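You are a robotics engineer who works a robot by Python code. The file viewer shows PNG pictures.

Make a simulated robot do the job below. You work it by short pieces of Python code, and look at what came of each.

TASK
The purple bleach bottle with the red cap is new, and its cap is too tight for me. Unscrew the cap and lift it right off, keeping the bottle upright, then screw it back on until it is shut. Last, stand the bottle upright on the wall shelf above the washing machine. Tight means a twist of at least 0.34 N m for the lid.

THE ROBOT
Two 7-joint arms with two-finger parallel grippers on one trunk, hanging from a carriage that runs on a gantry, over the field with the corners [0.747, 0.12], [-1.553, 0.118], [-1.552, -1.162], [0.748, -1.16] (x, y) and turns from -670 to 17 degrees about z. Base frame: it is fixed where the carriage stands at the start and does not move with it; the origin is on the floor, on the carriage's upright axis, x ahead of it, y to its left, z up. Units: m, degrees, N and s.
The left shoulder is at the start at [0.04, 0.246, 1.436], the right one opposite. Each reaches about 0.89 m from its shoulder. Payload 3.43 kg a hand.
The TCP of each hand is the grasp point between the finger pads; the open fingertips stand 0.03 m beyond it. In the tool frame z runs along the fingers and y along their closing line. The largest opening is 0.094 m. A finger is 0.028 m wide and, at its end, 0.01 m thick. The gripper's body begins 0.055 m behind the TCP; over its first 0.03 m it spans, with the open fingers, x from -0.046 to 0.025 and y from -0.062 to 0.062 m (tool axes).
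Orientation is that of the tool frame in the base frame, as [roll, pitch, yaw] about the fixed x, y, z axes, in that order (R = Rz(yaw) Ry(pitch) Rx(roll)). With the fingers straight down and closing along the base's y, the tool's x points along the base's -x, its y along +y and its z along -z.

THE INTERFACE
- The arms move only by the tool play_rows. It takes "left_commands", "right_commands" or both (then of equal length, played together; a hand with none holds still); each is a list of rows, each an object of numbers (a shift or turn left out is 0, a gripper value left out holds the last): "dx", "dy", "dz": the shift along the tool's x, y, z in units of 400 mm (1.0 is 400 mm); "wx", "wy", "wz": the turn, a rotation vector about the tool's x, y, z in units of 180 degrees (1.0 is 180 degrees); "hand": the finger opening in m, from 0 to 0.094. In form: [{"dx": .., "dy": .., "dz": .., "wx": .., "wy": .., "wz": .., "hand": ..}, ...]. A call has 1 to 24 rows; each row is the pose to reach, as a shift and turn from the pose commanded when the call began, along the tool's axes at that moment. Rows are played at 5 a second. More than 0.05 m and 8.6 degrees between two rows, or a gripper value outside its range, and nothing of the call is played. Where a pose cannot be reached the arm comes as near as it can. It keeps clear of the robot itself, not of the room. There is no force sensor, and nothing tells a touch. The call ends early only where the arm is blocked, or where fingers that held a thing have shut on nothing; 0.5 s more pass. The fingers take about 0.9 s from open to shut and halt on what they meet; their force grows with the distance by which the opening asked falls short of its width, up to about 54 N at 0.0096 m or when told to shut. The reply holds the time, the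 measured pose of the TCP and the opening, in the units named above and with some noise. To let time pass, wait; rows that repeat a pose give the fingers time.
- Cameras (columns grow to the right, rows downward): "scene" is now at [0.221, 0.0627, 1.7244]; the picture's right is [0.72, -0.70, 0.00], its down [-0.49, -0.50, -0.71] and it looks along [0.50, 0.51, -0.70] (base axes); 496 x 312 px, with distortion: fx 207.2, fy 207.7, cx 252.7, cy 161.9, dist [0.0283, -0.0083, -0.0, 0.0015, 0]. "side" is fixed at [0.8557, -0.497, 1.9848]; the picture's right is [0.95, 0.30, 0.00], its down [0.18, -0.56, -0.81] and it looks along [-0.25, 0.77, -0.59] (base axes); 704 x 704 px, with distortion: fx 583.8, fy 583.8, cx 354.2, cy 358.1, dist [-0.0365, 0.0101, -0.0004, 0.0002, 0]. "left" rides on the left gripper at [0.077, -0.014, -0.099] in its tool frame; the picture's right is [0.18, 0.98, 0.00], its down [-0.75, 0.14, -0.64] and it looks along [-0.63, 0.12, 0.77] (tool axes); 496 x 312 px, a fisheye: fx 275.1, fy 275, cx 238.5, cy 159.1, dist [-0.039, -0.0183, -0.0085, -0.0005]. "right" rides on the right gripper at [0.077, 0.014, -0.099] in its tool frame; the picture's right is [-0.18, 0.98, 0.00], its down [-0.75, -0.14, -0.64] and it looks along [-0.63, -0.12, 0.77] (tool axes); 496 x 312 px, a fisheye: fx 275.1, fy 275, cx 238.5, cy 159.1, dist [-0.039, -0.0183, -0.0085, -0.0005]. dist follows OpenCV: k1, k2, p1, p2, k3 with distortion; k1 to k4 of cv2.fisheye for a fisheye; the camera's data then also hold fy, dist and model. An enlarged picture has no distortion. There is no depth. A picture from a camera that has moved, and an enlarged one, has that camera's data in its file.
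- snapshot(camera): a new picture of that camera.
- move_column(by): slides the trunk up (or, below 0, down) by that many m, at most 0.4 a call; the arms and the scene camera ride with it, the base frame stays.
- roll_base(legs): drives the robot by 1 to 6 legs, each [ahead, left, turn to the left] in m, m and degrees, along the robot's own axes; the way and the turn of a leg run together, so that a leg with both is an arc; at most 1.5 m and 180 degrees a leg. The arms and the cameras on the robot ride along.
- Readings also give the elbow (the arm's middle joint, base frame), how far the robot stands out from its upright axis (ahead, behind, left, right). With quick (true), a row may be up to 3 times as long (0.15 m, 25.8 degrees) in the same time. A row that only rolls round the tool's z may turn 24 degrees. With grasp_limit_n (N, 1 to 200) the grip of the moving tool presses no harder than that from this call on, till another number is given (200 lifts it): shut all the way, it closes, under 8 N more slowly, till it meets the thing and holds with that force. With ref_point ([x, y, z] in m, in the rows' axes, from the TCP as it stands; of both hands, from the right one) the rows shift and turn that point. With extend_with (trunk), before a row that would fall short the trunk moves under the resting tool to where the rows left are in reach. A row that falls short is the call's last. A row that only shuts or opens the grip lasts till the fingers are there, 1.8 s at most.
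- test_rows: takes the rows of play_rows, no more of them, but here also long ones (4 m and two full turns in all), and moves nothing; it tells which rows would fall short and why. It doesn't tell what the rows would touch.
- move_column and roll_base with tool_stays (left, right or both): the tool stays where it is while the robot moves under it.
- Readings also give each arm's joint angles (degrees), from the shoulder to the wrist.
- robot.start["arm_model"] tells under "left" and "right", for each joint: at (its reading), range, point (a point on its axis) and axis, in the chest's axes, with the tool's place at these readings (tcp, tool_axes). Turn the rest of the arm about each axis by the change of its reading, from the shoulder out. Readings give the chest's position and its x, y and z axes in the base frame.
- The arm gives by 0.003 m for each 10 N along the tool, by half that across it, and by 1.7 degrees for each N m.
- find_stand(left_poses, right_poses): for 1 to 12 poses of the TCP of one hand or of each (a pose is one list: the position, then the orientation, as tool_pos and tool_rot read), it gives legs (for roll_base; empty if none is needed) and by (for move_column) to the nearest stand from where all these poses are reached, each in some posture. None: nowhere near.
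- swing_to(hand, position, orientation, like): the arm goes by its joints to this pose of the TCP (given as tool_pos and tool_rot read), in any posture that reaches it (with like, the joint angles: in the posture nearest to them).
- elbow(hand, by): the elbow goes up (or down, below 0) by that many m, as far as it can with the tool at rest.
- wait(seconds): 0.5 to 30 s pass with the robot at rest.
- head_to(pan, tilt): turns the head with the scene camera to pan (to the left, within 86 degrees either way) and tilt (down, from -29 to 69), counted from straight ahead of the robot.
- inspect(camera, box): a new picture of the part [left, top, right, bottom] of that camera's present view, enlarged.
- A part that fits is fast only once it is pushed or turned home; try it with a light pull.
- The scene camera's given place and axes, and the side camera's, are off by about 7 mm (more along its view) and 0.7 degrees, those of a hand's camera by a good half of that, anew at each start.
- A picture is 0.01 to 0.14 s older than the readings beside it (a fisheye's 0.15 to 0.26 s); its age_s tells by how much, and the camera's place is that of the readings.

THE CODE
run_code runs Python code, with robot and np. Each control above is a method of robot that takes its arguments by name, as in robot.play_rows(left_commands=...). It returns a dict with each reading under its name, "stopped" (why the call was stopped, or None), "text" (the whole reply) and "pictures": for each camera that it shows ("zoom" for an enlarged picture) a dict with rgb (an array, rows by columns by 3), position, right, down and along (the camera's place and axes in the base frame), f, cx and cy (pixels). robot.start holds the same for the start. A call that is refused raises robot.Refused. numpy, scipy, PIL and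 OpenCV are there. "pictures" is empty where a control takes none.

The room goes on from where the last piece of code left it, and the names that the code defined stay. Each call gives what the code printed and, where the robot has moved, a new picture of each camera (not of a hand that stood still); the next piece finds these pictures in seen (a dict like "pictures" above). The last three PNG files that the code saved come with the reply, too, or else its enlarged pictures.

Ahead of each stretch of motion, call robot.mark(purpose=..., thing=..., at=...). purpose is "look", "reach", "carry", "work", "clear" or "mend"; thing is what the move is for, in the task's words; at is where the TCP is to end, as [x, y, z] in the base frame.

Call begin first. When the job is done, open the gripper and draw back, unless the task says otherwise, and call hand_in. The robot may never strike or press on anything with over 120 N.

Request:
begin()

```text
The code runs in /workdir/runs/start0.
t: 0.0
left_tool_pos: [0.2568, 0.192, 1.0002]
left_tool_rot: [180.0, 0.0, -180.0]
left_finger_gap: 0.094
left_joint angles: [-27.7, 6.0, -11.8, 134.0, -0.9, -105.7, 14.2]
left_elbow: [-0.0913, 0.2741, 1.125]
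right_tool_pos: [0.3898, -0.0439, 1.6417]
right_tool_rot: [-180.0, 0.0, 180.0]
right_finger_gap: 0.094
right_joint angles: [155.4, 9.2, -132.0, 71.3, 72.8, 115.2, -65.3]
right_elbow: [0.1988, -0.2753, 1.7312]
trunk travel left (down, up): [-0.749, 0.032]
robot x, y, heading: [0.0011, 0.0013, -0.1]
stands out: [0.475, 0.161, 0.335, 0.36]
chest position: [0.0009, -0.0004, 1.4354]
chest axes: [[1.0, 0.0, 0.0], [0.0, 1.0, 0.0], [0.0, 0.0, 1.0]]
head pan, tilt: [45.8, 44.7]
at 0 s; pictures: scene, right, left, side
```

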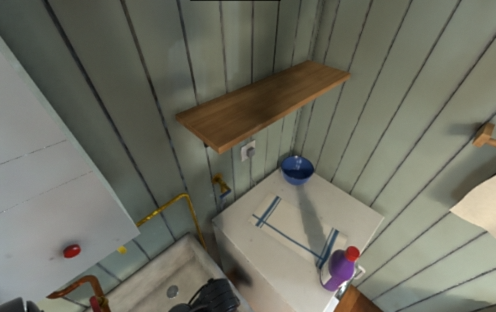

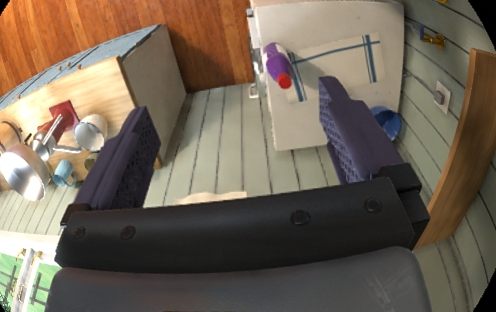

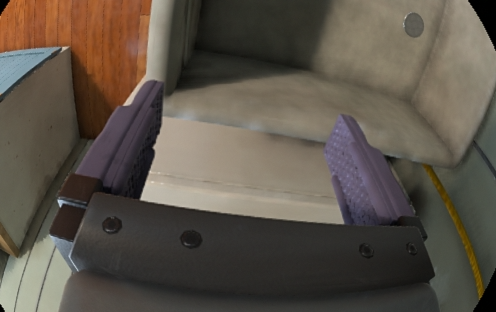

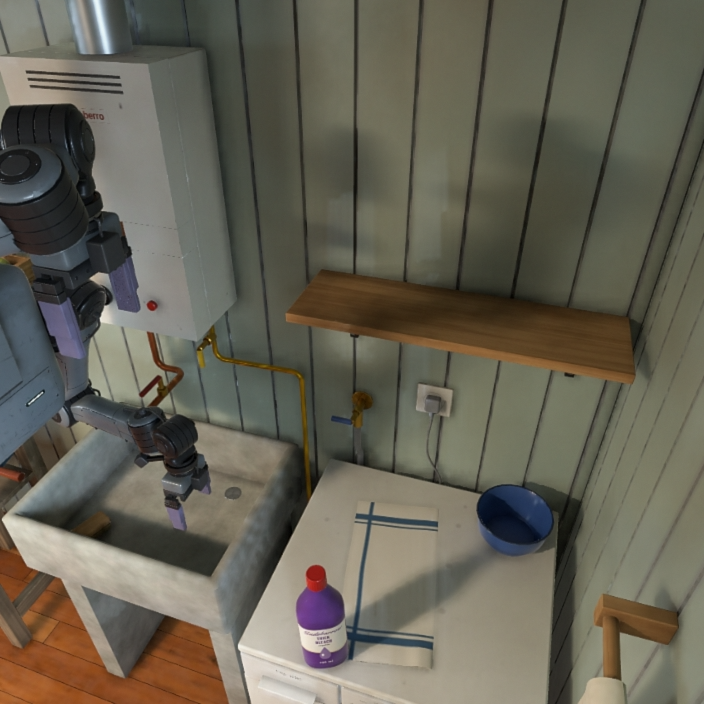

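```python
s=robot.start
print(s.keys())
import pprint
pprint.pprint(s['arm_model'])
for k,p in s['pictures'].items():
    print(k,{a:(b if a!='rgb' else b.shape) for a,b in p.items()})
z1=robot.inspect(camera='side',box=[260,555,380,675])
z2=robot.inspect(camera='scene',box=[300,235,380,300])
z3=robot.inspect(camera='right',box=[245,30,315,100])
for z in (z1,z2,z3): print(z['text'],{a:(b if a!='rgb' else b.shape) for a,b in z['pictures']['zoom'].items()})
```

```text
dict_keys(['stopped', 'text', 't', 'left_tool_pos', 'left_tool_rot', 'left_finger_gap', 'left_joint angles', 'left_elbow', 'right_tool_pos', 'right_tool_rot', 'right_finger_gap', 'right_joint angles', 'right_elbow', 'trunk travel left (down, up)', 'robot x, y, heading', 'stands out', 'chest position', 'chest axes', 'head pan, tilt', 'pictures', 'arm_model'])
{'left': {'at': [-27.75, 6.03, -11.84, 134.01, -0.94, -105.67, 14.17],
          'axis': [[0.0, -1.0, 0.0],
                   [0.885, 0.0, -0.4655],
                   [0.463, -0.1051, 0.8801],
                   [-0.2295, -0.9733, 0.0045],
                   [-0.2619, 0.0662, 0.9628],
                   [-0.2448, -0.9696, 0.0],
                   [0.0, 0.0, 1.0]],
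          'point': [[0.04, 0.1732, 0.0],
                    [0.04, 0.2462, 0.0],
                    [-0.0071, 0.2569, -0.0894],
                    [-0.0901, 0.2754, -0.313],
                    [0.1834, 0.2111, -0.2667],
                    [0.2564, 0.1927, -0.2456],
                    [0.2564, 0.1927, -0.3006]],
          'range': [[-66.0, 170.0],
                    [-23.0, 147.0],
                    [-147.0, 147.0],
                    [2.0, 144.0],
                    [-84.0, 84.0],
                    [-115.0, 115.0],
                    [-172.0, 172.0]],
          'slides': [False, False, False, False, False, False, False],
          'tcp': [0.2564, 0.1927, -0.4356],
          'tool_axes': [[-1.0, 0.0001, 0.0],
                        [0.0001, 1.0, 0.0],
                        [0.0, 0.0, -1.0]]},
 'right': {'at': [155.38, 9.17, -132.03, 71.26, 72.76, 115.16, -65.27],
           'axis': [[0.0, -1.0, 0.0],
                    [0.9091, 0.0, -0.4166],
                    [0.4113, -0.1593, 0.8975],
                    [-0.6308, 0.661, 0.4064],
                    [0.1781, -0.3865, 0.9049],
                    [-0.9082, -0.4185, 0.0],
                    [-0.0002, 0.0004, -1.0]],
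           'point': [[0.04, -0.1732, 0.0],
                     [0.04, -0.2462, 0.0],
                     [0.0818, -0.2624, 0.0912],
                     [0.1999, -0.2772, 0.2987],
                     [0.4193, -0.1072, 0.3627],
                     [0.3897, -0.043, 0.396],
                     [0.3896, -0.043, 0.341]],
           'range': [[-66.0, 170.0],
                     [-23.0, 147.0],
                     [-147.0, 147.0],
                     [2.0, 144.0],
                     [-84.0, 84.0],
                     [-115.0, 115.0],
                     [-172.0, 172.0]],
           'slides': [False, False, False, False, False, False, False],
           'tcp': [0.3896, -0.0429, 0.206],
           'tool_axes': [[-1.0, -0.0001, 0.0002],
                         [-0.0001, 1.0, 0.0004],
                         [-0.0002, 0.0004, -1.0]]}}
scene {'position': array([0.221 , 0.0627, 1.7244]), 'right': array([ 0.7166, -0.6975,  0.    ]), 'down': array([-0.4903, -0.5037, -0.7113]), 'along': array([ 0.4961,  0.5097, -0.7029]), 'f': 207.2, 'cx': 252.7, 'cy': 161.9, 'fy': 207.7, 'dist': array([ 0.0283, -0.0083, -0.    ,  0.0015,  0.    ]), 'model': 'radial', 'age_s': 0.046, 'rgb': (312, 496, 3)}
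right {'position': array([ 0.3124, -0.0285,  1.7403]), 'right': array([ 1.821e-01,  9.832e-01, -1.000e-04]), 'down': array([ 0.7539, -0.1396,  0.6419]), 'along': array([ 0.6312, -0.117 , -0.7667]), 'f': 275.1, 'cx': 238.5, 'cy': 159.1, 'fy': 275.0, 'dist': array([-0.039 , -0.0183, -0.0085, -0.0005]), 'model': 'fisheye', 'age_s': 0.226, 'rgb': (312, 496, 3)}
left {'position': array([0.179 , 0.1778, 1.1004]), 'right': array([-1.835e-01,  9.830e-01, -1.000e-04]), 'down': array([0.7533, 0.1407, 0.6424]), 'along': array([ 0.6315,  0.1178, -0.7663]), 'f': 275.1, 'cx': 238.5, 'cy': 159.1, 'fy': 275.0, 'dist': array([-0.039 , -0.0183, -0.0085, -0.0005]), 'model': 'fisheye', 'age_s': 0.182, 'rgb': (312, 496, 3)}
side {'position': array([ 0.8557, -0.497 ,  1.9848]), 'right': array([0.9532, 0.3024, 0.    ]), 'down': array([ 0.1772, -0.5586, -0.8103]), 'along': array([-0.2451,  0.7723, -0.5861]), 'f': 583.8, 'cx': 354.2, 'cy': 358.1, 'fy': 583.8, 'dist': array([-0.0365,  0.0101, -0.0004,  0.0002,  0.    ]), 'model': 'radial', 'age_s': 0.042, 'rgb': (704, 704, 3)}
5.73 times; it has an f, cx and cy of its own {'position': array([ 0.8557, -0.497 ,  1.9848]), 'right': array([0.9532, 0.3024, 0.    ]), 'down': array([ 0.1772, -0.5586, -0.8103]), 'along': array([-0.2451,  0.7723, -0.5861]), 'f': 3344.2, 'cx': 550.4, 'cy': -1133.0, 'age_s': 0.042, 'rgb': (704, 704, 3)}
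4.86 times; it has an f, cx and cy of its own {'position': array([0.221 , 0.0627, 1.7244]), 'right': array([ 0.7166, -0.6975,  0.    ]), 'down': array([-0.4903, -0.5037, -0.7113]), 'along': array([ 0.4961,  0.5097, -0.7029]), 'f': 1007.3, 'cx': -170.1, 'cy': -350.0, 'age_s': 0.046, 'rgb': (312, 496, 3)}
5.77 times; it has an f, cx and cy of its own {'position': array([ 0.3124, -0.0285,  1.7403]), 'right': array([ 1.821e-01,  9.832e-01, -1.000e-04]), 'down': array([ 0.7539, -0.1396,  0.6419]), 'along': array([ 0.6312, -0.117 , -0.7667]), 'f': 1586.4, 'cx': -20.9, 'cy': 843.2, 'age_s': 0.226, 'rgb': (496, 496, 3)}
at 0 s; pictures: 002_zoom.png, 003_zoom.png, 004_zoom.png
```

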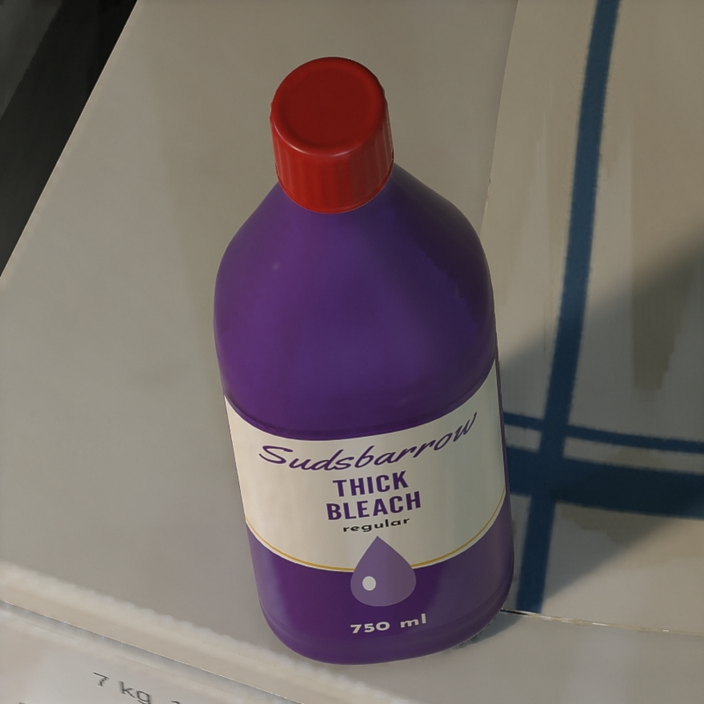

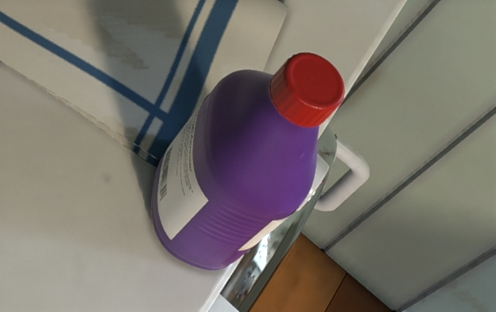

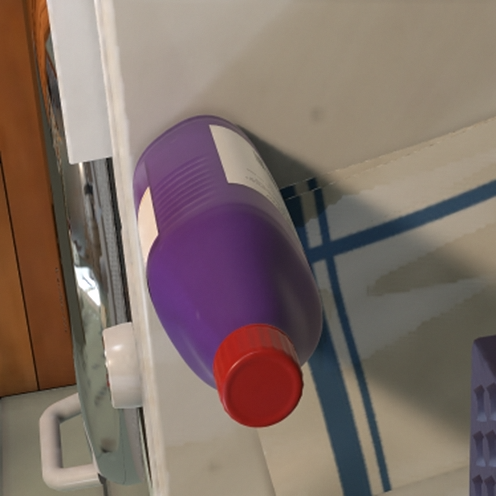

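```python
import cv2
from PIL import Image
from scipy.spatial.transform import Rotation as Rot
from scipy.optimize import least_squares
np.set_printoptions(precision=4,suppress=True,linewidth=160)
def KD(p):
    K=np.array([[p['f'],0,p['cx']],[0,p.get('fy',p['f']),p['cy']],[0,0,1.]])
    return K,np.array(p.get('dist',np.zeros(5)),float)
def CR(p): return np.array([p['right'],p['down'],p['along']],float)
def ray(p,uv):
    K,D=KD(p); u=np.array(uv,float).reshape(1,1,2)
    n=(cv2.fisheye.undistortPoints(u,K,D) if p.get('model')=='fisheye' else cv2.undistortPoints(u,K,D)).ravel()
    d=CR(p).T@np.array([n[0],n[1],1]); return np.array(p['position'],float),d/np.linalg.norm(d)
def proj(p,P):
    K,D=KD(p); P=np.atleast_2d(np.array(P,float)); c=(P-p['position'])@CR(p).T
    if p.get('model')=='fisheye': return cv2.fisheye.projectPoints(c.reshape(-1,1,3),np.zeros(3),np.zeros(3),K,D)[0].reshape(-1,2)
    return cv2.projectPoints(c.reshape(-1,1,3),np.zeros(3),np.zeros(3),K,D)[0].reshape(-1,2)
def tri(*obs):
    A=np.zeros((3,3));b=np.zeros(3);rs=[]
    for p,uv in obs:
        o,d=ray(p,uv);M=np.eye(3)-np.outer(d,d);A+=M;b+=M@o;rs.append((M,o))
    X=np.linalg.solve(A,b); return X,[round(float(np.linalg.norm(M@(X-o))),4) for M,o in rs]
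def onz(p,uv,z):
    o,d=ray(p,uv); return o+d*(z-o[2])/d[2]
Z1,Z2,Z3=[z['pictures']['zoom'] for z in (z1,z2,z3)]
P0=s['pictures']
print('cap top',tri((Z1,(328.5,105)),(Z2,(314,80)),(Z3,(262,388))))
print(tri((Z1,(328.5,105)),(Z2,(314,80))),tri((Z1,(328.5,105)),(Z3,(262,388))))
sc,sd,ri=P0['scene'],P0['side'],P0['right']
for n,a,b in [('shelf FL',(219,148),(286,314)),('BL',(176,116),(321,270)),('FR',(350,73),(635,374)),('BR',(311,61),(629,317)),('wm BL',(212,220),(331,460)),('bowl',(297,167),(514,513))]:
    print(n,tri((sc,a),(sd,b)))
z4=robot.inspect(camera='side',box=[270,240,660,420])
z5=robot.inspect(camera='scene',box=[160,50,360,170])
z6=robot.inspect(camera='side',box=[0,80,300,560])
```

```text
cap top (array([0.6123, 0.0396, 1.1048]), [0.0052, 0.003, 0.0024])
(array([0.6127, 0.0408, 1.1047]), [0.0041, 0.0041]) (array([0.6133, 0.0402, 1.1062]), [0.0038, 0.0038])
shelf FL (array([0.4322, 0.3983, 1.3853]), [0.0031, 0.0031])
BL (array([0.4301, 0.6019, 1.3832]), [0.0048, 0.0048])
FR (array([1.0734, 0.3899, 1.3911]), [0.003, 0.003])
BR (array([1.0734, 0.5728, 1.3939]), [0.001, 0.001])
wm BL (array([0.4454, 0.5815, 0.8002]), [0.0001, 0.0001])
bowl (array([0.9434, 0.4568, 0.905 ]), [0.0024, 0.0024])
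at 0 s; pictures: 005_zoom.png, 006_zoom.png, 007_zoom.png
```

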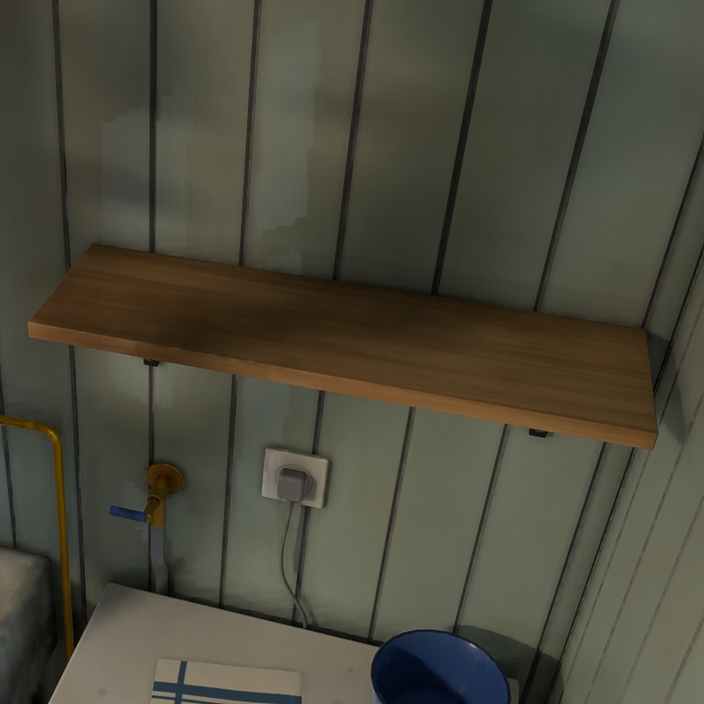

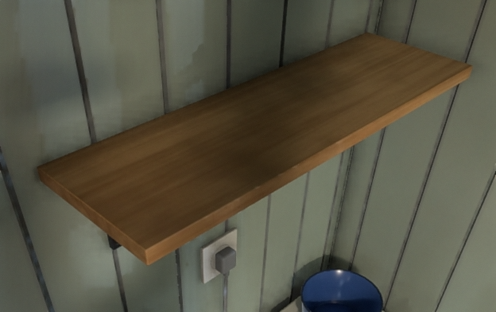

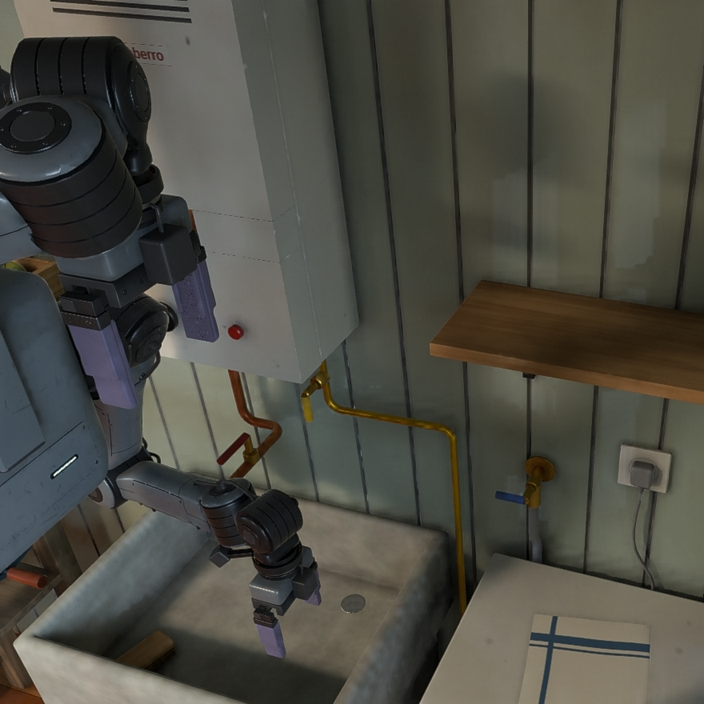

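```python
Z4,Z5,Z6=[z['pictures']['zoom'] for z in (z4,z5,z6)]
for n,a,b in [('FL',(146,249),(28,321)),('BL',(38,168),(93,243.5)),('FR',(472,66),(657,433)),('BR',(365,32.5),(645,328)),('FLb',(147,264),(29,336))]:
    print(n,tri((Z5,a),(Z4,b)))
print('cross',tri((Z1,(543,478)),(Z2,(172,120)),(Z3,(312,255))))
print('cross2',tri((Z1,(553,430)),(Z2,(156,110)),(Z3,(330,250))))
print('heater FR bottom',tri((sc,(140,232)),(sd,(195,341))),'knob',tri((sc,(71,251)),(sd,(152,306))))
z7=robot.inspect(camera='side',box=[230,440,570,704]);Z7=z7['pictures']['zoom']
z8=robot.inspect(camera='scene',box=[200,150,400,312]);Z8=z8['pictures']['zoom']
z9=robot.inspect(camera='right',box=[235,0,415,160]);Z9=z9['pictures']['zoom']
```

```text
FL (array([0.4313, 0.3979, 1.3877]), [0.0021, 0.0021])
BL (array([0.4306, 0.6065, 1.3834]), [0.0052, 0.0052])
FR (array([1.0729, 0.3869, 1.3909]), [0.0027, 0.0027])
BR (array([1.0756, 0.5925, 1.3883]), [0.0052, 0.0052])
FLb (array([0.4305, 0.3991, 1.3674]), [0.0021, 0.0021])
cross (array([0.6642, 0.0973, 0.8299]), [0.0001, 0.0025, 0.0024])
cross2 (array([0.6618, 0.1105, 0.8332]), [0.003, 0.0033, 0.0021])
heater FR bottom (array([0.1934, 0.4192, 1.2559]), [0.0008, 0.0008]) knob (array([0.0885, 0.4284, 1.3198]), [0.0023, 0.0023])
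at 0 s; pictures: 008_zoom.png, 009_zoom.png, 010_zoom.png
```

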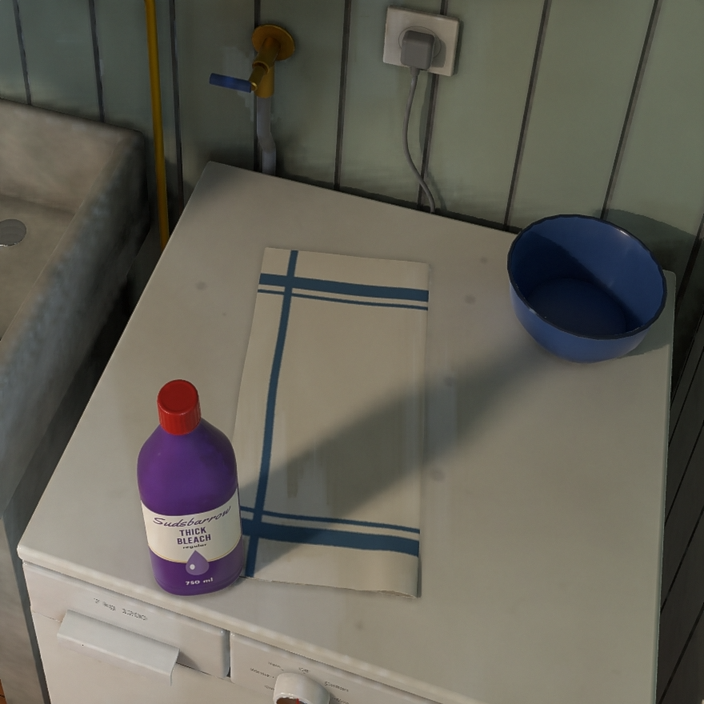

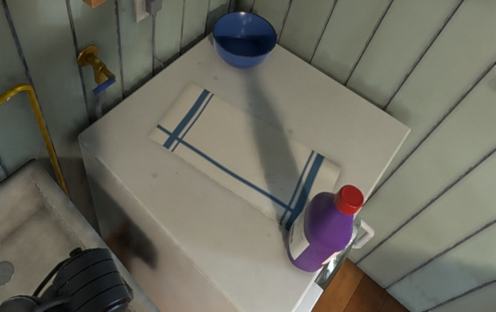

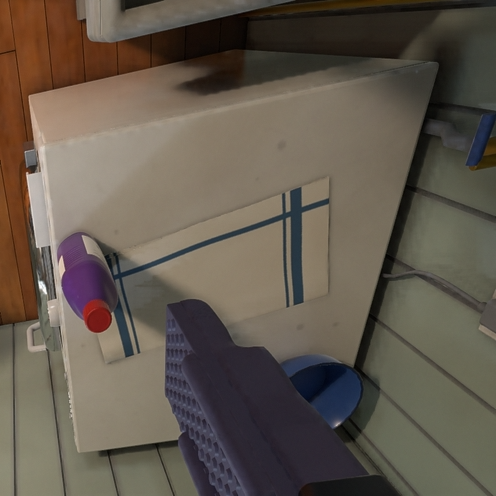

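```python
obs={
'cap':[('side',Z1,(328.5,105)),('scene',Z2,(314,80)),('right',Z3,(262,388))],
'tx1':[('side',Z7,(255,529)),('scene',Z8,(292,210)),('right',Z9,(115,277))],
'tx2':[('side',Z7,(289.5,282)),('scene',Z8,(174,137)),('right',Z9,(296,211))],
'tBL':[('side',Z7,(265,248)),('scene',Z8,(148,135)),('right',Z9,(329,176.5))],
'tBR':[('side',Z7,(429,262.5)),('scene',Z8,(191,82)),('right',Z9,(328,294))],
'tFR':[('side',Z7,(418,597)),('scene',Z8,(341,168)),('right',Z9,(106,364))],
'wBL':[('side',Z7,(210,161)),('scene',Z8,(79,134)),('right',Z9,(438,62))],
'wFL':[('side',Z7,(18,550)),('right',Z9,(43,142))],
'wFR':[('scene',Z8,(411,129)),('right',Z9,(77,452))],
'sFL':[('scene',Z5,(146,249)),('side',Z4,(28,321))],
'sBL':[('scene',Z5,(38,168)),('side',Z4,(93,243.5))],
'sFR':[('scene',Z5,(472,66)),('side',Z4,(657,433))],
'sBR':[('scene',Z5,(365,32.5)),('side',Z4,(645,328))],
}
names=list(obs);cams=['side','scene','right']
def adj(p,c):
    q=dict(p);R=Rot.from_rotvec(c[3:]).as_matrix()
    q['position']=p['position']+c[:3]
    for k in('right','down','along'):q[k]=R@p[k]
    return q
X0=np.array([tri(*[(p,uv) for _,p,uv in obs[n]])[0] for n in names])
def res(v):
    C=dict(zip(cams,v[:18].reshape(3,6)));X=v[18:].reshape(-1,3);r=[]
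    for n,x in zip(names,X):
        for c,p,uv in obs[n]: r+=list((proj(adj(p,C[c]),x)[0]-uv)/(2.0 if n[0]=='w' else 1.))
    for c in cams:
        k=.55 if c=='right' else 1
        r+=list(C[c][:3]/(.005*k))+list(C[c][3:]/np.radians(.45*k))
    for g in 'tws':
        z=np.array([x[2] for n,x in zip(names,X) if n[0]==g]); r+=list((z-z.mean())/.001)
    return np.array(r)
o=least_squares(res,np.r_[np.zeros(18),X0.ravel()])
C=dict(zip(cams,o.x[:18].reshape(3,6)));print(o.cost)
for c in cams:print(c,C[c][:3],np.degrees(C[c][3:]))
for n,x,x0 in zip(names,o.x[18:].reshape(-1,3),X0):print(n,x,x0)
z10=robot.inspect(camera='side',box=[130,420,250,540]);Z10=z10['pictures']['zoom']
im=Z10['rgb'].copy()
for sy in(-1,1):
  for sx in(-1,1):
    P=np.array(s['left_tool_pos'])+[sx*.014,sy*.047,-.03]
    for pp,col in((Z10,(255,0,0)),(adj(Z10,C['side']),(0,255,0))):
        u=proj(pp,P)[0];cv2.circle(im,tuple(int(a) for a in u),2,col,-1)
Image.fromarray(im).save('a.png')
```

```text
27.64110267003643
side [-0.0081 -0.007   0.0026] [ 0.3449 -0.2101  0.2382]
scene [ 0.0025  0.0028 -0.0087] [-0.2356 -0.5031  0.0639]
right [0.0017 0.0013 0.0018] [0.0132 0.0745 0.2542]
cap [0.6086 0.0394 1.1139] [0.6123 0.0396 1.1048]
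tx1 [0.6603 0.0967 0.8419] [0.6649 0.1009 0.8253]
tx2 [0.606  0.3936 0.8428] [0.6106 0.4014 0.8237]
tBL [0.5631 0.4354 0.8428] [0.5676 0.4469 0.8215]
tBR [0.7587 0.4747 0.8427] [0.7662 0.4843 0.8223]
tFR [0.8263 0.0771 0.8431] [0.8305 0.0761 0.8311]
wBL [0.4456 0.5602 0.8332] [0.4484 0.5753 0.8106]
wFL [0.4427 0.0061 0.833 ] [0.4448 0.0067 0.823 ]
wFR [1.0469 0.002  0.8331] [ 1.0962 -0.0018  0.7703]
sFL [0.4256 0.3843 1.3971] [0.4313 0.3979 1.3877]
sBL [0.4255 0.5833 1.3957] [0.4306 0.6065 1.3834]
sFR [1.0635 0.3851 1.3961] [1.0729 0.3869 1.3909]
sBR [1.0643 0.5858 1.3956] [1.0756 0.5925 1.3883]
at 0 s; pictures: a.png
```

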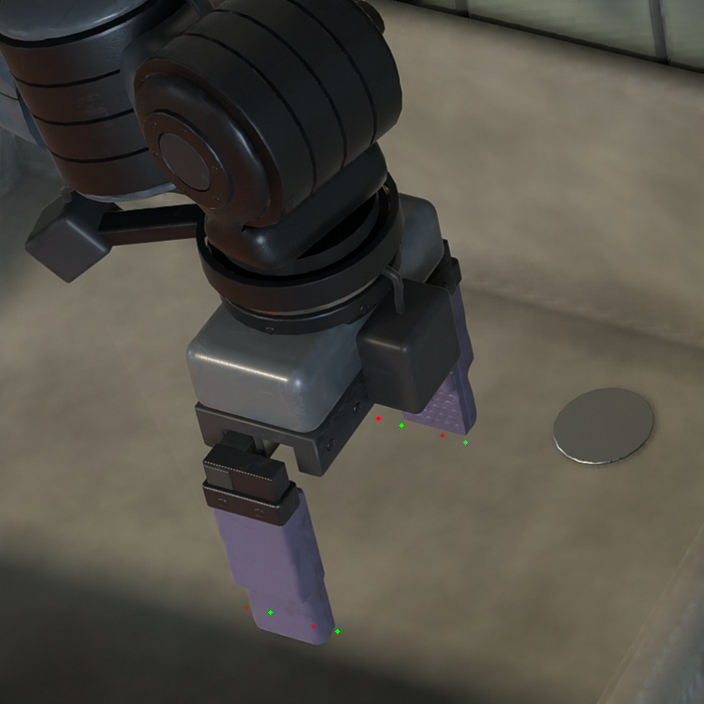

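```python
A1,A2,A3=adj(Z1,C['side']),adj(Z2,C['scene']),adj(Z3,C['right'])
cap=np.array([0.6086,0.0394,1.1139])
def support(p,uv,c=cap):
    o,d=ray(p,uv);h=d[:2]/np.linalg.norm(d[:2]);n=np.array([-h[1],h[0]])
    t=((c[:2]-o[:2])@h)/np.linalg.norm(d[:2]);return round(float(np.degrees(np.arctan2(h[1],h[0]))),1),round(float((o[:2]-c[:2])@n),4),round(float(o[2]+t*d[2]),4)
for nm,p,l in(('side',A1,[(214,320),(495,300),(224,400),(501,360),(247,535),(510,490),(259,610),(514,570),(271,115),(387,100),(277,175),(393,160)]),('scene',A2,[(152,195),(160,163),(200,105),(300,203),(317,165),(243,255)]),('right',A3,[(133,185),(148,275),(255,148),(300,235),(321,290),(218,390),(303,375)])):
    for uv in l: print(nm,uv,support(p,uv))
def ring(c,a,b,yaw,z,n=2.6):
    t=np.linspace(0,2*np.pi,80);x=a*np.sign(np.cos(t))*abs(np.cos(t))**(2/n);y=b*np.sign(np.sin(t))*abs(np.sin(t))**(2/n)
    cy,sy=np.cos(np.radians(yaw)),np.sin(np.radians(yaw))
    return np.c_[c[0]+cy*x-sy*y,c[1]+sy*x+cy*y,np.full_like(t,z)]
# base rim points
for nm,p,l in(('side',A1,[(262,620),(280,643),(310,659),(350,664),(400,660),(450,647),(490,625),(510,595)]),('scene',A2,[(151,210),(158,240),(175,260),(200,268),(220,269)]),('right',A3,[(136,162),(150,140),(175,123),(200,116),(225,120),(245,135)])):
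    print(nm,np.array([onz(p,uv,0.846)[:2]-cap[:2] for uv in l]).round(3).tolist())
```

```text
side (214, 320) (117.5, 0.0393, 1.0113)
side (495, 300) (109.0, -0.0488, 1.0102)
side (224, 400) (117.5, 0.0386, 0.9653)
side (501, 360) (108.9, -0.0505, 0.9764)
side (247, 535) (117.1, 0.0352, 0.8813)
side (510, 490) (108.6, -0.0533, 0.8984)
side (259, 610) (117.0, 0.0334, 0.8312)
side (514, 570) (108.5, -0.0546, 0.8469)
side (271, 115) (115.4, 0.017, 1.1122)
side (387, 100) (112.1, -0.0173, 1.1146)
side (277, 175) (115.3, 0.0166, 1.0818)
side (393, 160) (112.0, -0.0184, 1.0844)
scene (152, 195) (1.2, 0.0345, 0.8284)
scene (160, 163) (2.4, 0.0424, 0.8866)
scene (200, 105) (2.3, 0.0418, 1.0009)
scene (300, 203) (-9.6, -0.0382, 0.994)
scene (317, 165) (-8.4, -0.0305, 1.0441)
scene (243, 255) (-9.3, -0.0366, 0.8715)
right (133, 185) (6.5, -0.0329, 0.8209)
right (148, 275) (6.0, -0.0357, 0.9578)
right (255, 148) (19.5, 0.0353, 0.8456)
right (300, 235) (20.0, 0.0382, 0.9859)
right (321, 290) (19.7, 0.0368, 1.053)
right (218, 390) (9.4, -0.0176, 1.1021)
right (303, 375) (16.0, 0.017, 1.1177)
side [[-0.024, -0.025], [-0.016, -0.03], [-0.004, -0.032], [0.009, -0.029], [0.025, -0.023], [0.039, -0.014], [0.05, -0.002], [0.053, 0.009]]
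scene [[-0.018, 0.029], [-0.033, 0.013], [-0.035, -0.004], [-0.026, -0.02], [-0.016, -0.031]]
right [[-0.016, -0.031], [-0.026, -0.022], [-0.032, -0.008], [-0.033, 0.006], [-0.029, 0.019], [-0.02, 0.028]]
at 0 s; pictures: none, as the robot has not moved
```

```python
def mask(rgb):
    h=cv2.cvtColor(cv2.GaussianBlur(rgb,(3,3),0),cv2.COLOR_RGB2LAB).astype(int)
    return (h[...,1]>140).astype(np.uint8)
def contour(rgb):
    m=mask(rgb);cs,_=cv2.findContours(m,cv2.RETR_EXTERNAL,cv2.CHAIN_APPROX_NONE)
    return m,cs
pts=[(A1,[(214,320),(217,360),(224,400),(235,470),(247,535),(254,580),(259,610),(280,643),(310,659),(350,664),(400,660),(450,647),(490,622),(510,592),(514,560),(509,490),(501,400),(498,358),(494,300)]),
(A2,[(151,205),(158,240),(175,259),(200,268),(220,269),(160,163),(180,133),(200,103),(243,255),(275,228),(300,205)]),
(A3,[(136,162),(150,140),(175,123),(200,116),(225,120),(245,135),(133,185),(140,230),(148,275),(255,148),(279,188),(300,233)])]
def body(v,zs=(0.004,0.15)):
    bx,by,a,b,yaw,n,z0=v
    ax=cap-np.array([bx,by,z0]);ax/=np.linalg.norm(ax)
    R=Rot.align_vectors([ax],[[0,0,1]])[0].as_matrix()
    return [ring([0,0],a,b,yaw,z,n)@R.T+[bx,by,z0] for z in zs]
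def res2(v):
    P=np.vstack(body(v,(0.004,0.17)));r=[]
    for p,l in pts:
        h=cv2.convexHull(proj(p,P).astype(np.float32))
        r+=[cv2.pointPolygonTest(h,(float(a),float(b)),True)*1200/p['f'] for a,b in l]
    return np.r_[r,(v[6]-.84)/.003]
o2=least_squares(res2,[.618,.043,.045,.031,25,2.6,.84],diff_step=1e-3,x_scale=[.001,.001,.001,.001,1,.1,.001]);print(o2.x,o2.cost)
ims=[]
for p,l in pts:
    im=p['rgb'].copy()
    for r in body(o2.x,(0.004,.06,.12,.17)): cv2.polylines(im,[proj(p,r).astype(np.int32)],True,(0,255,0),1)
    for z in(0,-.03): cv2.polylines(im,[proj(p,ring(cap,.0175,.0175,0,cap[2]+z,2)).astype(np.int32)],True,(0,255,255),1)
    ims.append(im)
for i,im in enumerate(ims):Image.fromarray(im).save(f'f{i}.png')
```

```text
[ 0.6176  0.0447  0.0442  0.035  26.9772  2.5928  0.8476] 20.61170540543505
at 0 s; pictures: f0.png, f1.png, f2.png
```

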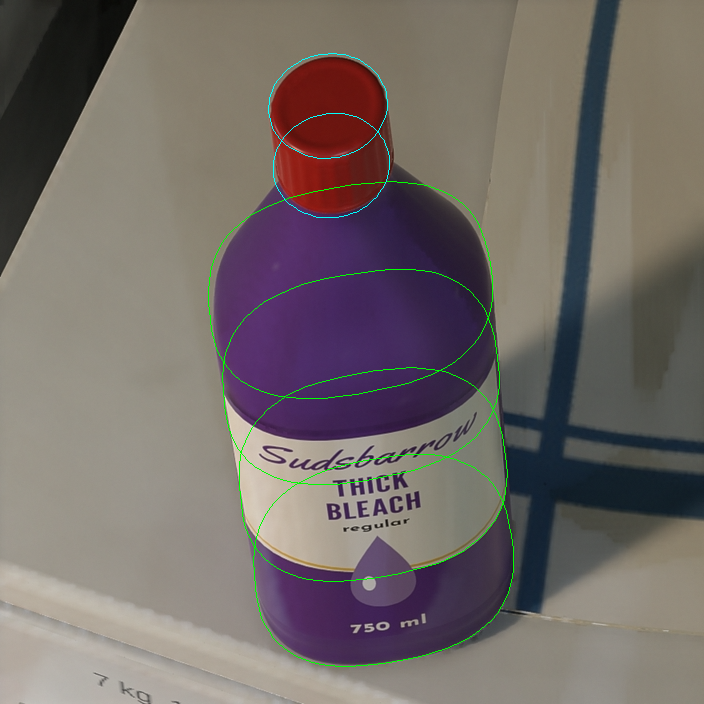

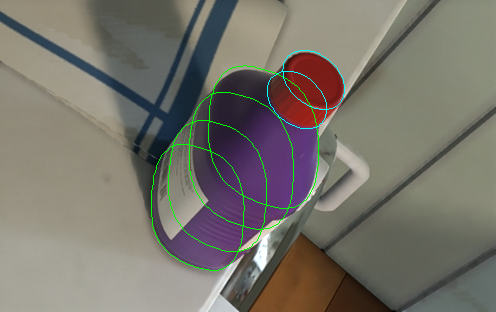

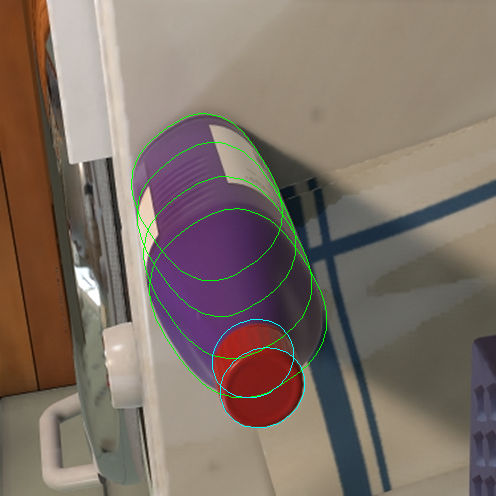

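```python
AM=s['arm_model']
def fk(h,q):
    m=AM[h];R=np.eye(3);t=np.zeros(3);J=[]
    for a,p,q0,qi in zip(m['axis'],m['point'],m['at'],q):
        a=np.array(a)/np.linalg.norm(a);p=np.array(p);J.append(R@p+t)
        r=Rot.from_rotvec(a*np.radians(qi-q0)).as_matrix();t=t+R@(p-r@p);R=R@r
    return R@m['tcp']+t,R@np.array(m['tool_axes']).T,np.array(J)
def Rz(a):return Rot.from_euler('z',a,degrees=True).as_matrix()
def eul(R):return Rot.from_matrix(R).as_euler('xyz',degrees=True).tolist()
def mat(e):return Rot.from_euler('xyz',e,degrees=True).as_matrix()
def ik(h,P,R,st,q0,w=1e-4):
    c=np.array([st[0],st[1],st[3]]);B=Rz(st[2]);p=B.T@(P-c);r=B.T@R;rg=np.array(AM[h]['range']);q0=np.array(q0,float)
    def f(q):
        a,b,_=fk(h,q);return np.r_[(a-p)*10,Rot.from_matrix(b@r.T).as_rotvec()*3,(q-q0)*w]
    o=least_squares(f,np.clip(q0,rg[:,0]+1,rg[:,1]-1),bounds=(rg[:,0],rg[:,1]))
    return o.x,np.linalg.norm(o.fun[:6])/10,fk(h,o.x)[2]@B.T+c
base=np.array([.6178,.0448,.842]);ax=cap-base;ax/=np.linalg.norm(ax)
def sideR(head,up):
    z=np.array([np.cos(np.radians(head)),np.sin(np.radians(head)),0]);z-=up*(z@up);z/=np.linalg.norm(z)
    return np.c_[up,np.cross(z,up),z]
def topR(xh,up):
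    x=np.array([np.cos(np.radians(xh)),np.sin(np.radians(xh)),0]);x-=up*(x@up);x/=np.linalg.norm(x)
    return np.c_[x,np.cross(-up,x),-up]
UP=np.array([0,0,1.])
G=base+ax*.125;RG=sideR(26.5,ax)
SD,SC,RI=adj(sd,C['side']),adj(sc,C['scene']),adj(ri,C['right'])
print('sink',tri((SC,(190,233)),(SD,(298,445))),onz(SD,(214,580),.85),'sideboard',onz(RI,(120,57),.85),onz(RI,(166,25),0),'lamp',onz(RI,(25,170),1.2))
for st in [(0,0,0,1.335),(0.05,-.15,0,1.335),(.1,-.15,0,1.435),(.15,-.15,0,1.435),(.12,-.2,10,1.435),(.08,-.15,10,1.3),(.05,-.15,0,1.25),(.15,-.1,0,1.435)]:
    print(st)
    for nm,h,P,R,q0 in[('pre','left',G-RG[:,2]*.11,RG,[0,20,0,90,0,0,0]),('grasp','left',G,RG,[0,20,0,90,0,0,0]),('shelf','left',np.array([.62,.48,1.52]),sideR(40,UP),[40,20,0,90,0,0,0]),('cap','right',cap,topR(0,ax),[60,60,-60,70,60,90,150])]:
        q,e,J=ik(h,P,R,st,q0);print('  ',nm,q.round(0),round(e,4),J[3].round(2))
```

```text
sink (array([0.3379, 0.5764, 0.8348]), [0.004, 0.004]) [0.3309 0.1172 0.85  ] sideboard [ 0.5042 -0.4918  0.85  ] [ 0.5602 -0.5443  0.    ] lamp [ 0.6734 -0.8733  1.2   ]
(0, 0, 0, 1.335)
   pre [  66.   -5. -127.   75.   -0. -115.  -49.] 0.004 [0.34 0.19 1.18]
   grasp [  53.  -10. -131.   37.   84.  -87. -126.] 0.0 [0.29 0.16 1.12]
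   shelf [ 82.  56. -38.  99. -56. -80. -79.] 0.0 [0.25 0.52 1.33]
   cap [  87.  -17. -147.    2.   84.  115.  102.] 0.079 [ 0.36 -0.13  1.29]
(0.05, -0.15, 0, 1.335)
   pre [   3.    7.  -58.   88.   84.   -3. -172.] 0.0128 [0.13 0.11 1.  ]
   grasp [   9.    6.  -44.   83.   69.   -6. -172.] 0.0 [0.16 0.11 1.  ]
   shelf [ 66.  74. -22.  97. -42. -60. -94.] 0.0 [0.2  0.42 1.32]
   cap [  89.  -23. -147.    6.   84.  113.  110.] 0.1297 [ 0.39 -0.25  1.3 ]
(0.1, -0.15, 0, 1.435)
   pre [ -10.   -3.  -43.   75.   73.   18. -164.] 0.0 [0.1  0.05 1.1 ]
   grasp [   3.    1.  -41.   67.   69.    8. -159.] 0.0 [0.18 0.08 1.1 ]
   shelf [ -0.  74.  31. 113. -28. -60. -97.] 0.0 [0.17 0.43 1.36]
   cap [  78.  -23. -147.    2.   84.  115.  108.] 0.1667 [ 0.43 -0.25  1.35]
(0.15, -0.15, 0, 1.435)
   pre [ -17.   -3.  -43.   80.   73.   22. -165.] 0.0 [0.11 0.06 1.11]
   grasp [  -5.    2.  -40.   76.   69.   11. -163.] 0.0 [0.18 0.09 1.09]
   shelf [ -3.  64.  45. 121. -39. -61. -99.] 0.0 [0.2  0.41 1.31]
   cap [  78.  -23. -147.    6.   84.  114.  110.] 0.1768 [ 0.48 -0.25  1.35]
(0.12, -0.2, 10, 1.435)
   pre [ -10.    2.  -47.   78.   67.   16. -164.] 0.0 [0.08 0.03 1.1 ]
   grasp [   5.    4.  -47.   68.   64.    6. -158.] 0.0 [0.17 0.06 1.1 ]
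   shelf [ 46.  78. -23. 104. -21. -51. -95.] 0.0 [0.14 0.39 1.4 ]
   cap [  78.  -23. -147.    2.   84.  115.  118.] 0.1454 [ 0.47 -0.24  1.35]
(0.08, -0.15, 10, 1.3)
   pre [   8.    7.  -70.   90.   84.   -5. -172.] 0.0313 [0.13 0.12 0.97]
   grasp [  19.    8.  -64.   85.   78.  -17. -172.] 0.0 [0.19 0.14 0.98]
   shelf [ 83.  60. -35.  91. -44. -60. -96.] 0.0 [0.21 0.41 1.3 ]
   cap [  89.  -23. -147.    2.   84.  115.  119.] 0.0661 [ 0.44 -0.19  1.27]
(0.05, -0.15, 0, 1.25)
   pre [  87.   22. -136.  115.   -0. -115.  -43.] 0.0498 [0.41 0.2  1.21]
   grasp [  69.   29. -103.  100.  -56. -115.  -13.] 0.0 [0.38 0.24 1.13]
   shelf [  87.   65.  -29.   86.  -50.  -62. -100.] 0.0 [0.25 0.4  1.27]
   cap [ 100.  -23. -147.   13.   84.  110.  114.] 0.1016 [ 0.4  -0.25  1.28]
(0.15, -0.1, 0, 1.435)
   pre [ -15.   -9.  -45.   73.   77.   24. -164.] 0.0 [0.13 0.07 1.11]
   grasp [  -3.   -4.  -43.   70.   72.   14. -163.] 0.0 [0.2 0.1 1.1]
   shelf [  3.  68.  38. 126. -53. -67. -81.] 0.0 [0.22 0.47 1.33]
   cap [  76.  -23. -147.    2.   84.  115.  108.] 0.1532 [ 0.48 -0.2   1.34]
at 0 s; pictures: none, as the robot has not moved
```

```python
import time
def rv(a,th):
    K=np.array([[0,-a[2],a[1]],[a[2],0,-a[0]],[-a[1],a[0],0]]);return np.eye(3)+np.sin(th)*K+(1-np.cos(th))*K@K
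MM={h:([np.array(a)/np.linalg.norm(a) for a in AM[h]['axis']],np.array(AM[h]['point']),np.array(AM[h]['at']),np.array(AM[h]['tcp']),np.array(AM[h]['tool_axes']).T) for h in AM}
def fk(h,q):
    A,Pp,at,tcp,ta=MM[h];R=np.eye(3);t=np.zeros(3);J=[]
    for a,p,d in zip(A,Pp,np.radians(np.array(q)-at)):
        J.append(R@p+t);r=rv(a,d);t=t+R@(p-r@p);R=R@r
    return R@tcp+t,R@ta,np.array(J)
FL=np.diag([-1.,-1,1])
for st in [(0,0,0,1.435),(0,0,0,1.335),(.1,-.1,0,1.435),(.1,-.2,0,1.435),(.1,-.25,0,1.38),(.15,-.2,0,1.435),(.15,-.25,15,1.435),(.1,-.25,15,1.38),(.15,-.32,15,1.38)]:
    print(st)
    for nm,h,P,R,q0 in[('pre up','left',G-RG[:,2]*.11,RG,[0,20,0,90,60,0,130]),('grasp up','left',G,RG,[0,20,0,90,60,0,130]),('grasp up','left',G,RG,[0,20,0,90,-60,0,-130]),('pre dn','left',G-RG[:,2]*.11,RG@FL,[0,20,0,90,0,0,0]),('grasp dn','left',G,RG@FL,[0,20,0,90,0,0,0]),('shelf dn','left',np.array([.62,.48,1.52]),sideR(40,UP)@FL,[40,20,0,90,0,0,0]),('cap','right',cap,topR(180,ax),[30,60,-30,70,0,-90,0])]:
        q,e,J=ik(h,P,R,st,q0,1e-3);print('  ',nm,q.round(0),round(e,4),J[3].round(2))
```

```text
(0, 0, 0, 1.435)
   pre up [ -5. -23. -27.  67.  48.  27. 172.] 0.0642 [0.04 0.1  1.13]
   grasp up [ 10. -23. -13.  55.  39.  28. 172.] 0.0588 [0.12 0.11 1.14]
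   grasp up [  40.  -19. -128.    9.   39.  -73.  -80.] 0.0006 [0.23 0.11 1.18]
   pre dn [ 18. -23. -59.  29.  84.  -1.  33.] 0.0273 [0.15 0.09 1.15]
   grasp dn [ 25. -23. -33.  27.  67.  16.  26.] 0.0313 [0.19 0.1  1.17]
   shelf dn [ 49.   8.   1. 105.  59. -50. -47.] 0.0006 [0.31 0.29 1.24]
   cap [  45.  -19.  -22.   58.   13. -104.   16.] 0.0002 [ 0.29 -0.12  1.23]
(0, 0, 0, 1.335)
   pre up [ -0. -23. -39.  73.  64.  18. 172.] 0.0244 [0.06 0.1  1.03]
   grasp up [ 11. -23. -25.  65.  54.  16. 172.] 0.024 [0.13 0.1  1.04]
   grasp up [  21.  -22.  -34.   49.   68.   12. -172.] 0.0005 [0.17 0.1  1.06]
   pre dn [  9. -23. -47.  59.  78.  13.   6.] 0.0012 [0.11 0.09 1.04]
   grasp dn [ 19. -23. -32.  51.  66.  14.   6.] 0.0011 [0.17 0.1  1.06]
   shelf dn [ 66.   7.  -1.  97.  69. -54. -60.] 0.0007 [0.36 0.29 1.23]
   cap [  52.  -21.  -19.   62.    8. -115.   21.] 0.0021 [ 0.31 -0.12  1.17]
(0.1, -0.1, 0, 1.435)
   pre up [-21. -23. -18.  80.  39.  38. 172.] 0.0103 [0.06 0.   1.14]
   grasp up [ -6. -23.  -8.  72.  34.  33. 172.] 0.0003 [0.14 0.01 1.12]
   grasp up [  -2.  -13.  -25.   66.   56.   24. -172.] 0.0004 [0.16 0.06 1.11]
   pre dn [-19. -23. -20.  77.  44.  39.  -4.] 0.0003 [0.07 0.   1.13]
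   grasp dn [ -6. -23.  -7.  72.  34.  33.  -8.] 0.0003 [0.14 0.01 1.12]
   shelf dn [ 29.  34.  16. 120.  22. -70.  -1.] 0.0004 [0.3  0.34 1.21]
   cap [  38.  -23.  -42.   67.   30. -110.   17.] 0.0026 [ 0.35 -0.19  1.21]
(0.1, -0.2, 0, 1.435)
   pre up [-24. -20.  -7.  89.  27.  33. 172.] 0.0003 [ 0.04 -0.07  1.13]
   grasp up [ -9. -17.   1.  80.  23.  26. 172.] 0.0002 [ 0.12 -0.05  1.11]
   grasp up [  -6.   -5.  -17.   77.   46.   19. -172.] 0.0004 [0.13 0.01 1.1 ]
   pre dn [-24. -19.  -8.  89.  28.  33.  -7.] 0.0002 [ 0.04 -0.07  1.13]
   grasp dn [ -9. -15.  -1.  80.  27.  26.  -6.] 0.0002 [ 0.12 -0.04  1.11]
   shelf dn [ 38.  26.  36. 107.  -7. -62.   2.] 0.0003 [0.34 0.21 1.22]
   cap [  34.  -23.  -49.   72.   25. -105.   29.] 0.08 [ 0.33 -0.29  1.2 ]
(0.1, -0.25, 0, 1.38)
   pre up [-28. -14.  -8. 103.  28.  22. 172.] 0.0003 [ 0.01 -0.09  1.08]
   grasp up [-12. -13.   1.  94.  22.  15. 172.] 0.0003 [ 0.1  -0.08  1.05]
   grasp up [  -9.    5.  -20.   91.   48.    7. -172.] 0.0006 [0.12 0.02 1.04]
   pre dn [-28. -13.  -9. 103.  28.  22.  -8.] 0.0001 [ 0.01 -0.09  1.08]
   grasp dn [-12. -10.  -2.  94.  26.  14.  -5.] 0.0001 [ 0.1  -0.06  1.05]
   shelf dn [ 49.  32.  37.  96. -14. -63.   2.] 0.0003 [0.37 0.19 1.22]
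   cap [  43.  -23.  -59.   74.   49. -115.   15.] 0.1215 [ 0.36 -0.34  1.17]
(0.15, -0.2, 0, 1.435)
   pre up [-32. -20.  -8.  93.  25.  36. 172.] 0.0003 [ 0.05 -0.07  1.15]
   grasp up [-17. -17.  -0.  87.  22.  28. 172.] 0.0003 [ 0.12 -0.06  1.12]
   grasp up [ -14.   -3.  -19.   84.   48.   20. -172.] 0.0005 [0.14 0.02 1.1 ]
   pre dn [-32. -19.  -9.  93.  28.  36.  -6.] 0.0002 [ 0.05 -0.07  1.15]
   grasp dn [-17. -15.  -3.  87.  27.  27.  -5.] 0.0001 [ 0.12 -0.04  1.11]
   shelf dn [ 40.  20.  47. 114. -19. -67.   1.] 0.0005 [0.41 0.18 1.21]
   cap [  33.  -23.  -56.   75.   36. -110.   25.] 0.0602 [ 0.37 -0.29  1.19]
(0.15, -0.25, 15, 1.435)
   pre up [-26. -12. -14.  90.  21.  30. 172.] 0.0002 [ 0.03 -0.11  1.13]
   grasp up [-10. -13.  -8.  80.  17.  24. 172.] 0.0002 [ 0.12 -0.09  1.11]
   grasp up [  -6.   -1.  -26.   77.   39.   18. -172.] 0.0004 [ 0.12 -0.02  1.1 ]
   pre dn [-26. -12. -14.  90.  21.  30.  -8.] 0.0001 [ 0.03 -0.11  1.13]
   grasp dn [-10. -12.  -9.  80.  19.  24.  -7.] 0.0001 [ 0.12 -0.08  1.1 ]
   shelf dn [ 45.  23.  24.  97. -14. -56.  10.] 0.0002 [0.31 0.2  1.24]
   cap [  39.  -23.  -44.   67.   32. -109.   32.] 0.0228 [ 0.41 -0.28  1.21]
(0.1, -0.25, 15, 1.38)
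   pre up [-20.  -9. -22.  96.  30.  19. 172.] 0.0002 [ 0.01 -0.08  1.06]
   grasp up [ -4. -12. -13.  83.  23.  15. 172.] 0.0002 [ 0.1  -0.07  1.05]
   grasp up [   2.    2.  -32.   80.   44.    7. -172.] 0.0005 [0.11 0.   1.04]
   pre dn [-22. -12. -17.  96.  23.  20. -12.] 0.0001 [ 0.   -0.11  1.06]
   grasp dn [ -5. -13. -11.  84.  21.  15.  -9.] 0.0001 [ 0.1  -0.08  1.05]
   shelf dn [ 57.  25.  14.  86.  -5. -56.   6.] 0.0002 [0.3  0.21 1.24]
   cap [  48.  -23.  -41.   62.   40. -113.   22.] 0.034 [ 0.4  -0.27  1.19]
(0.15, -0.32, 15, 1.38)
   pre up [-29.  -9.  -8. 104.  14.  18. 172.] 0.0003 [ 0.01 -0.16  1.07]
   grasp up [-11. -10.  -2.  93.  11.  13. 172.] 0.0003 [ 0.11 -0.14  1.05]
   grasp up [  -8.    7.  -22.   91.   34.    8. -172.] 0.0005 [ 0.1  -0.05  1.04]
   pre dn [-28.  -5. -11. 104.  19.  18.  -5.] 0.0001 [ 0.01 -0.14  1.07]
   grasp dn [-11.  -5.  -7.  92.  17.  12.  -4.] 0.0001 [ 0.1  -0.11  1.04]
   shelf dn [ 58.  31.  23.  81. -21. -52.  12.] 0.0002 [0.33 0.17 1.25]
   cap [  46.  -23.  -52.   69.   48. -115.   25.] 0.0827 [ 0.43 -0.34  1.18]
at 0 s; pictures: none, as the robot has not moved
```

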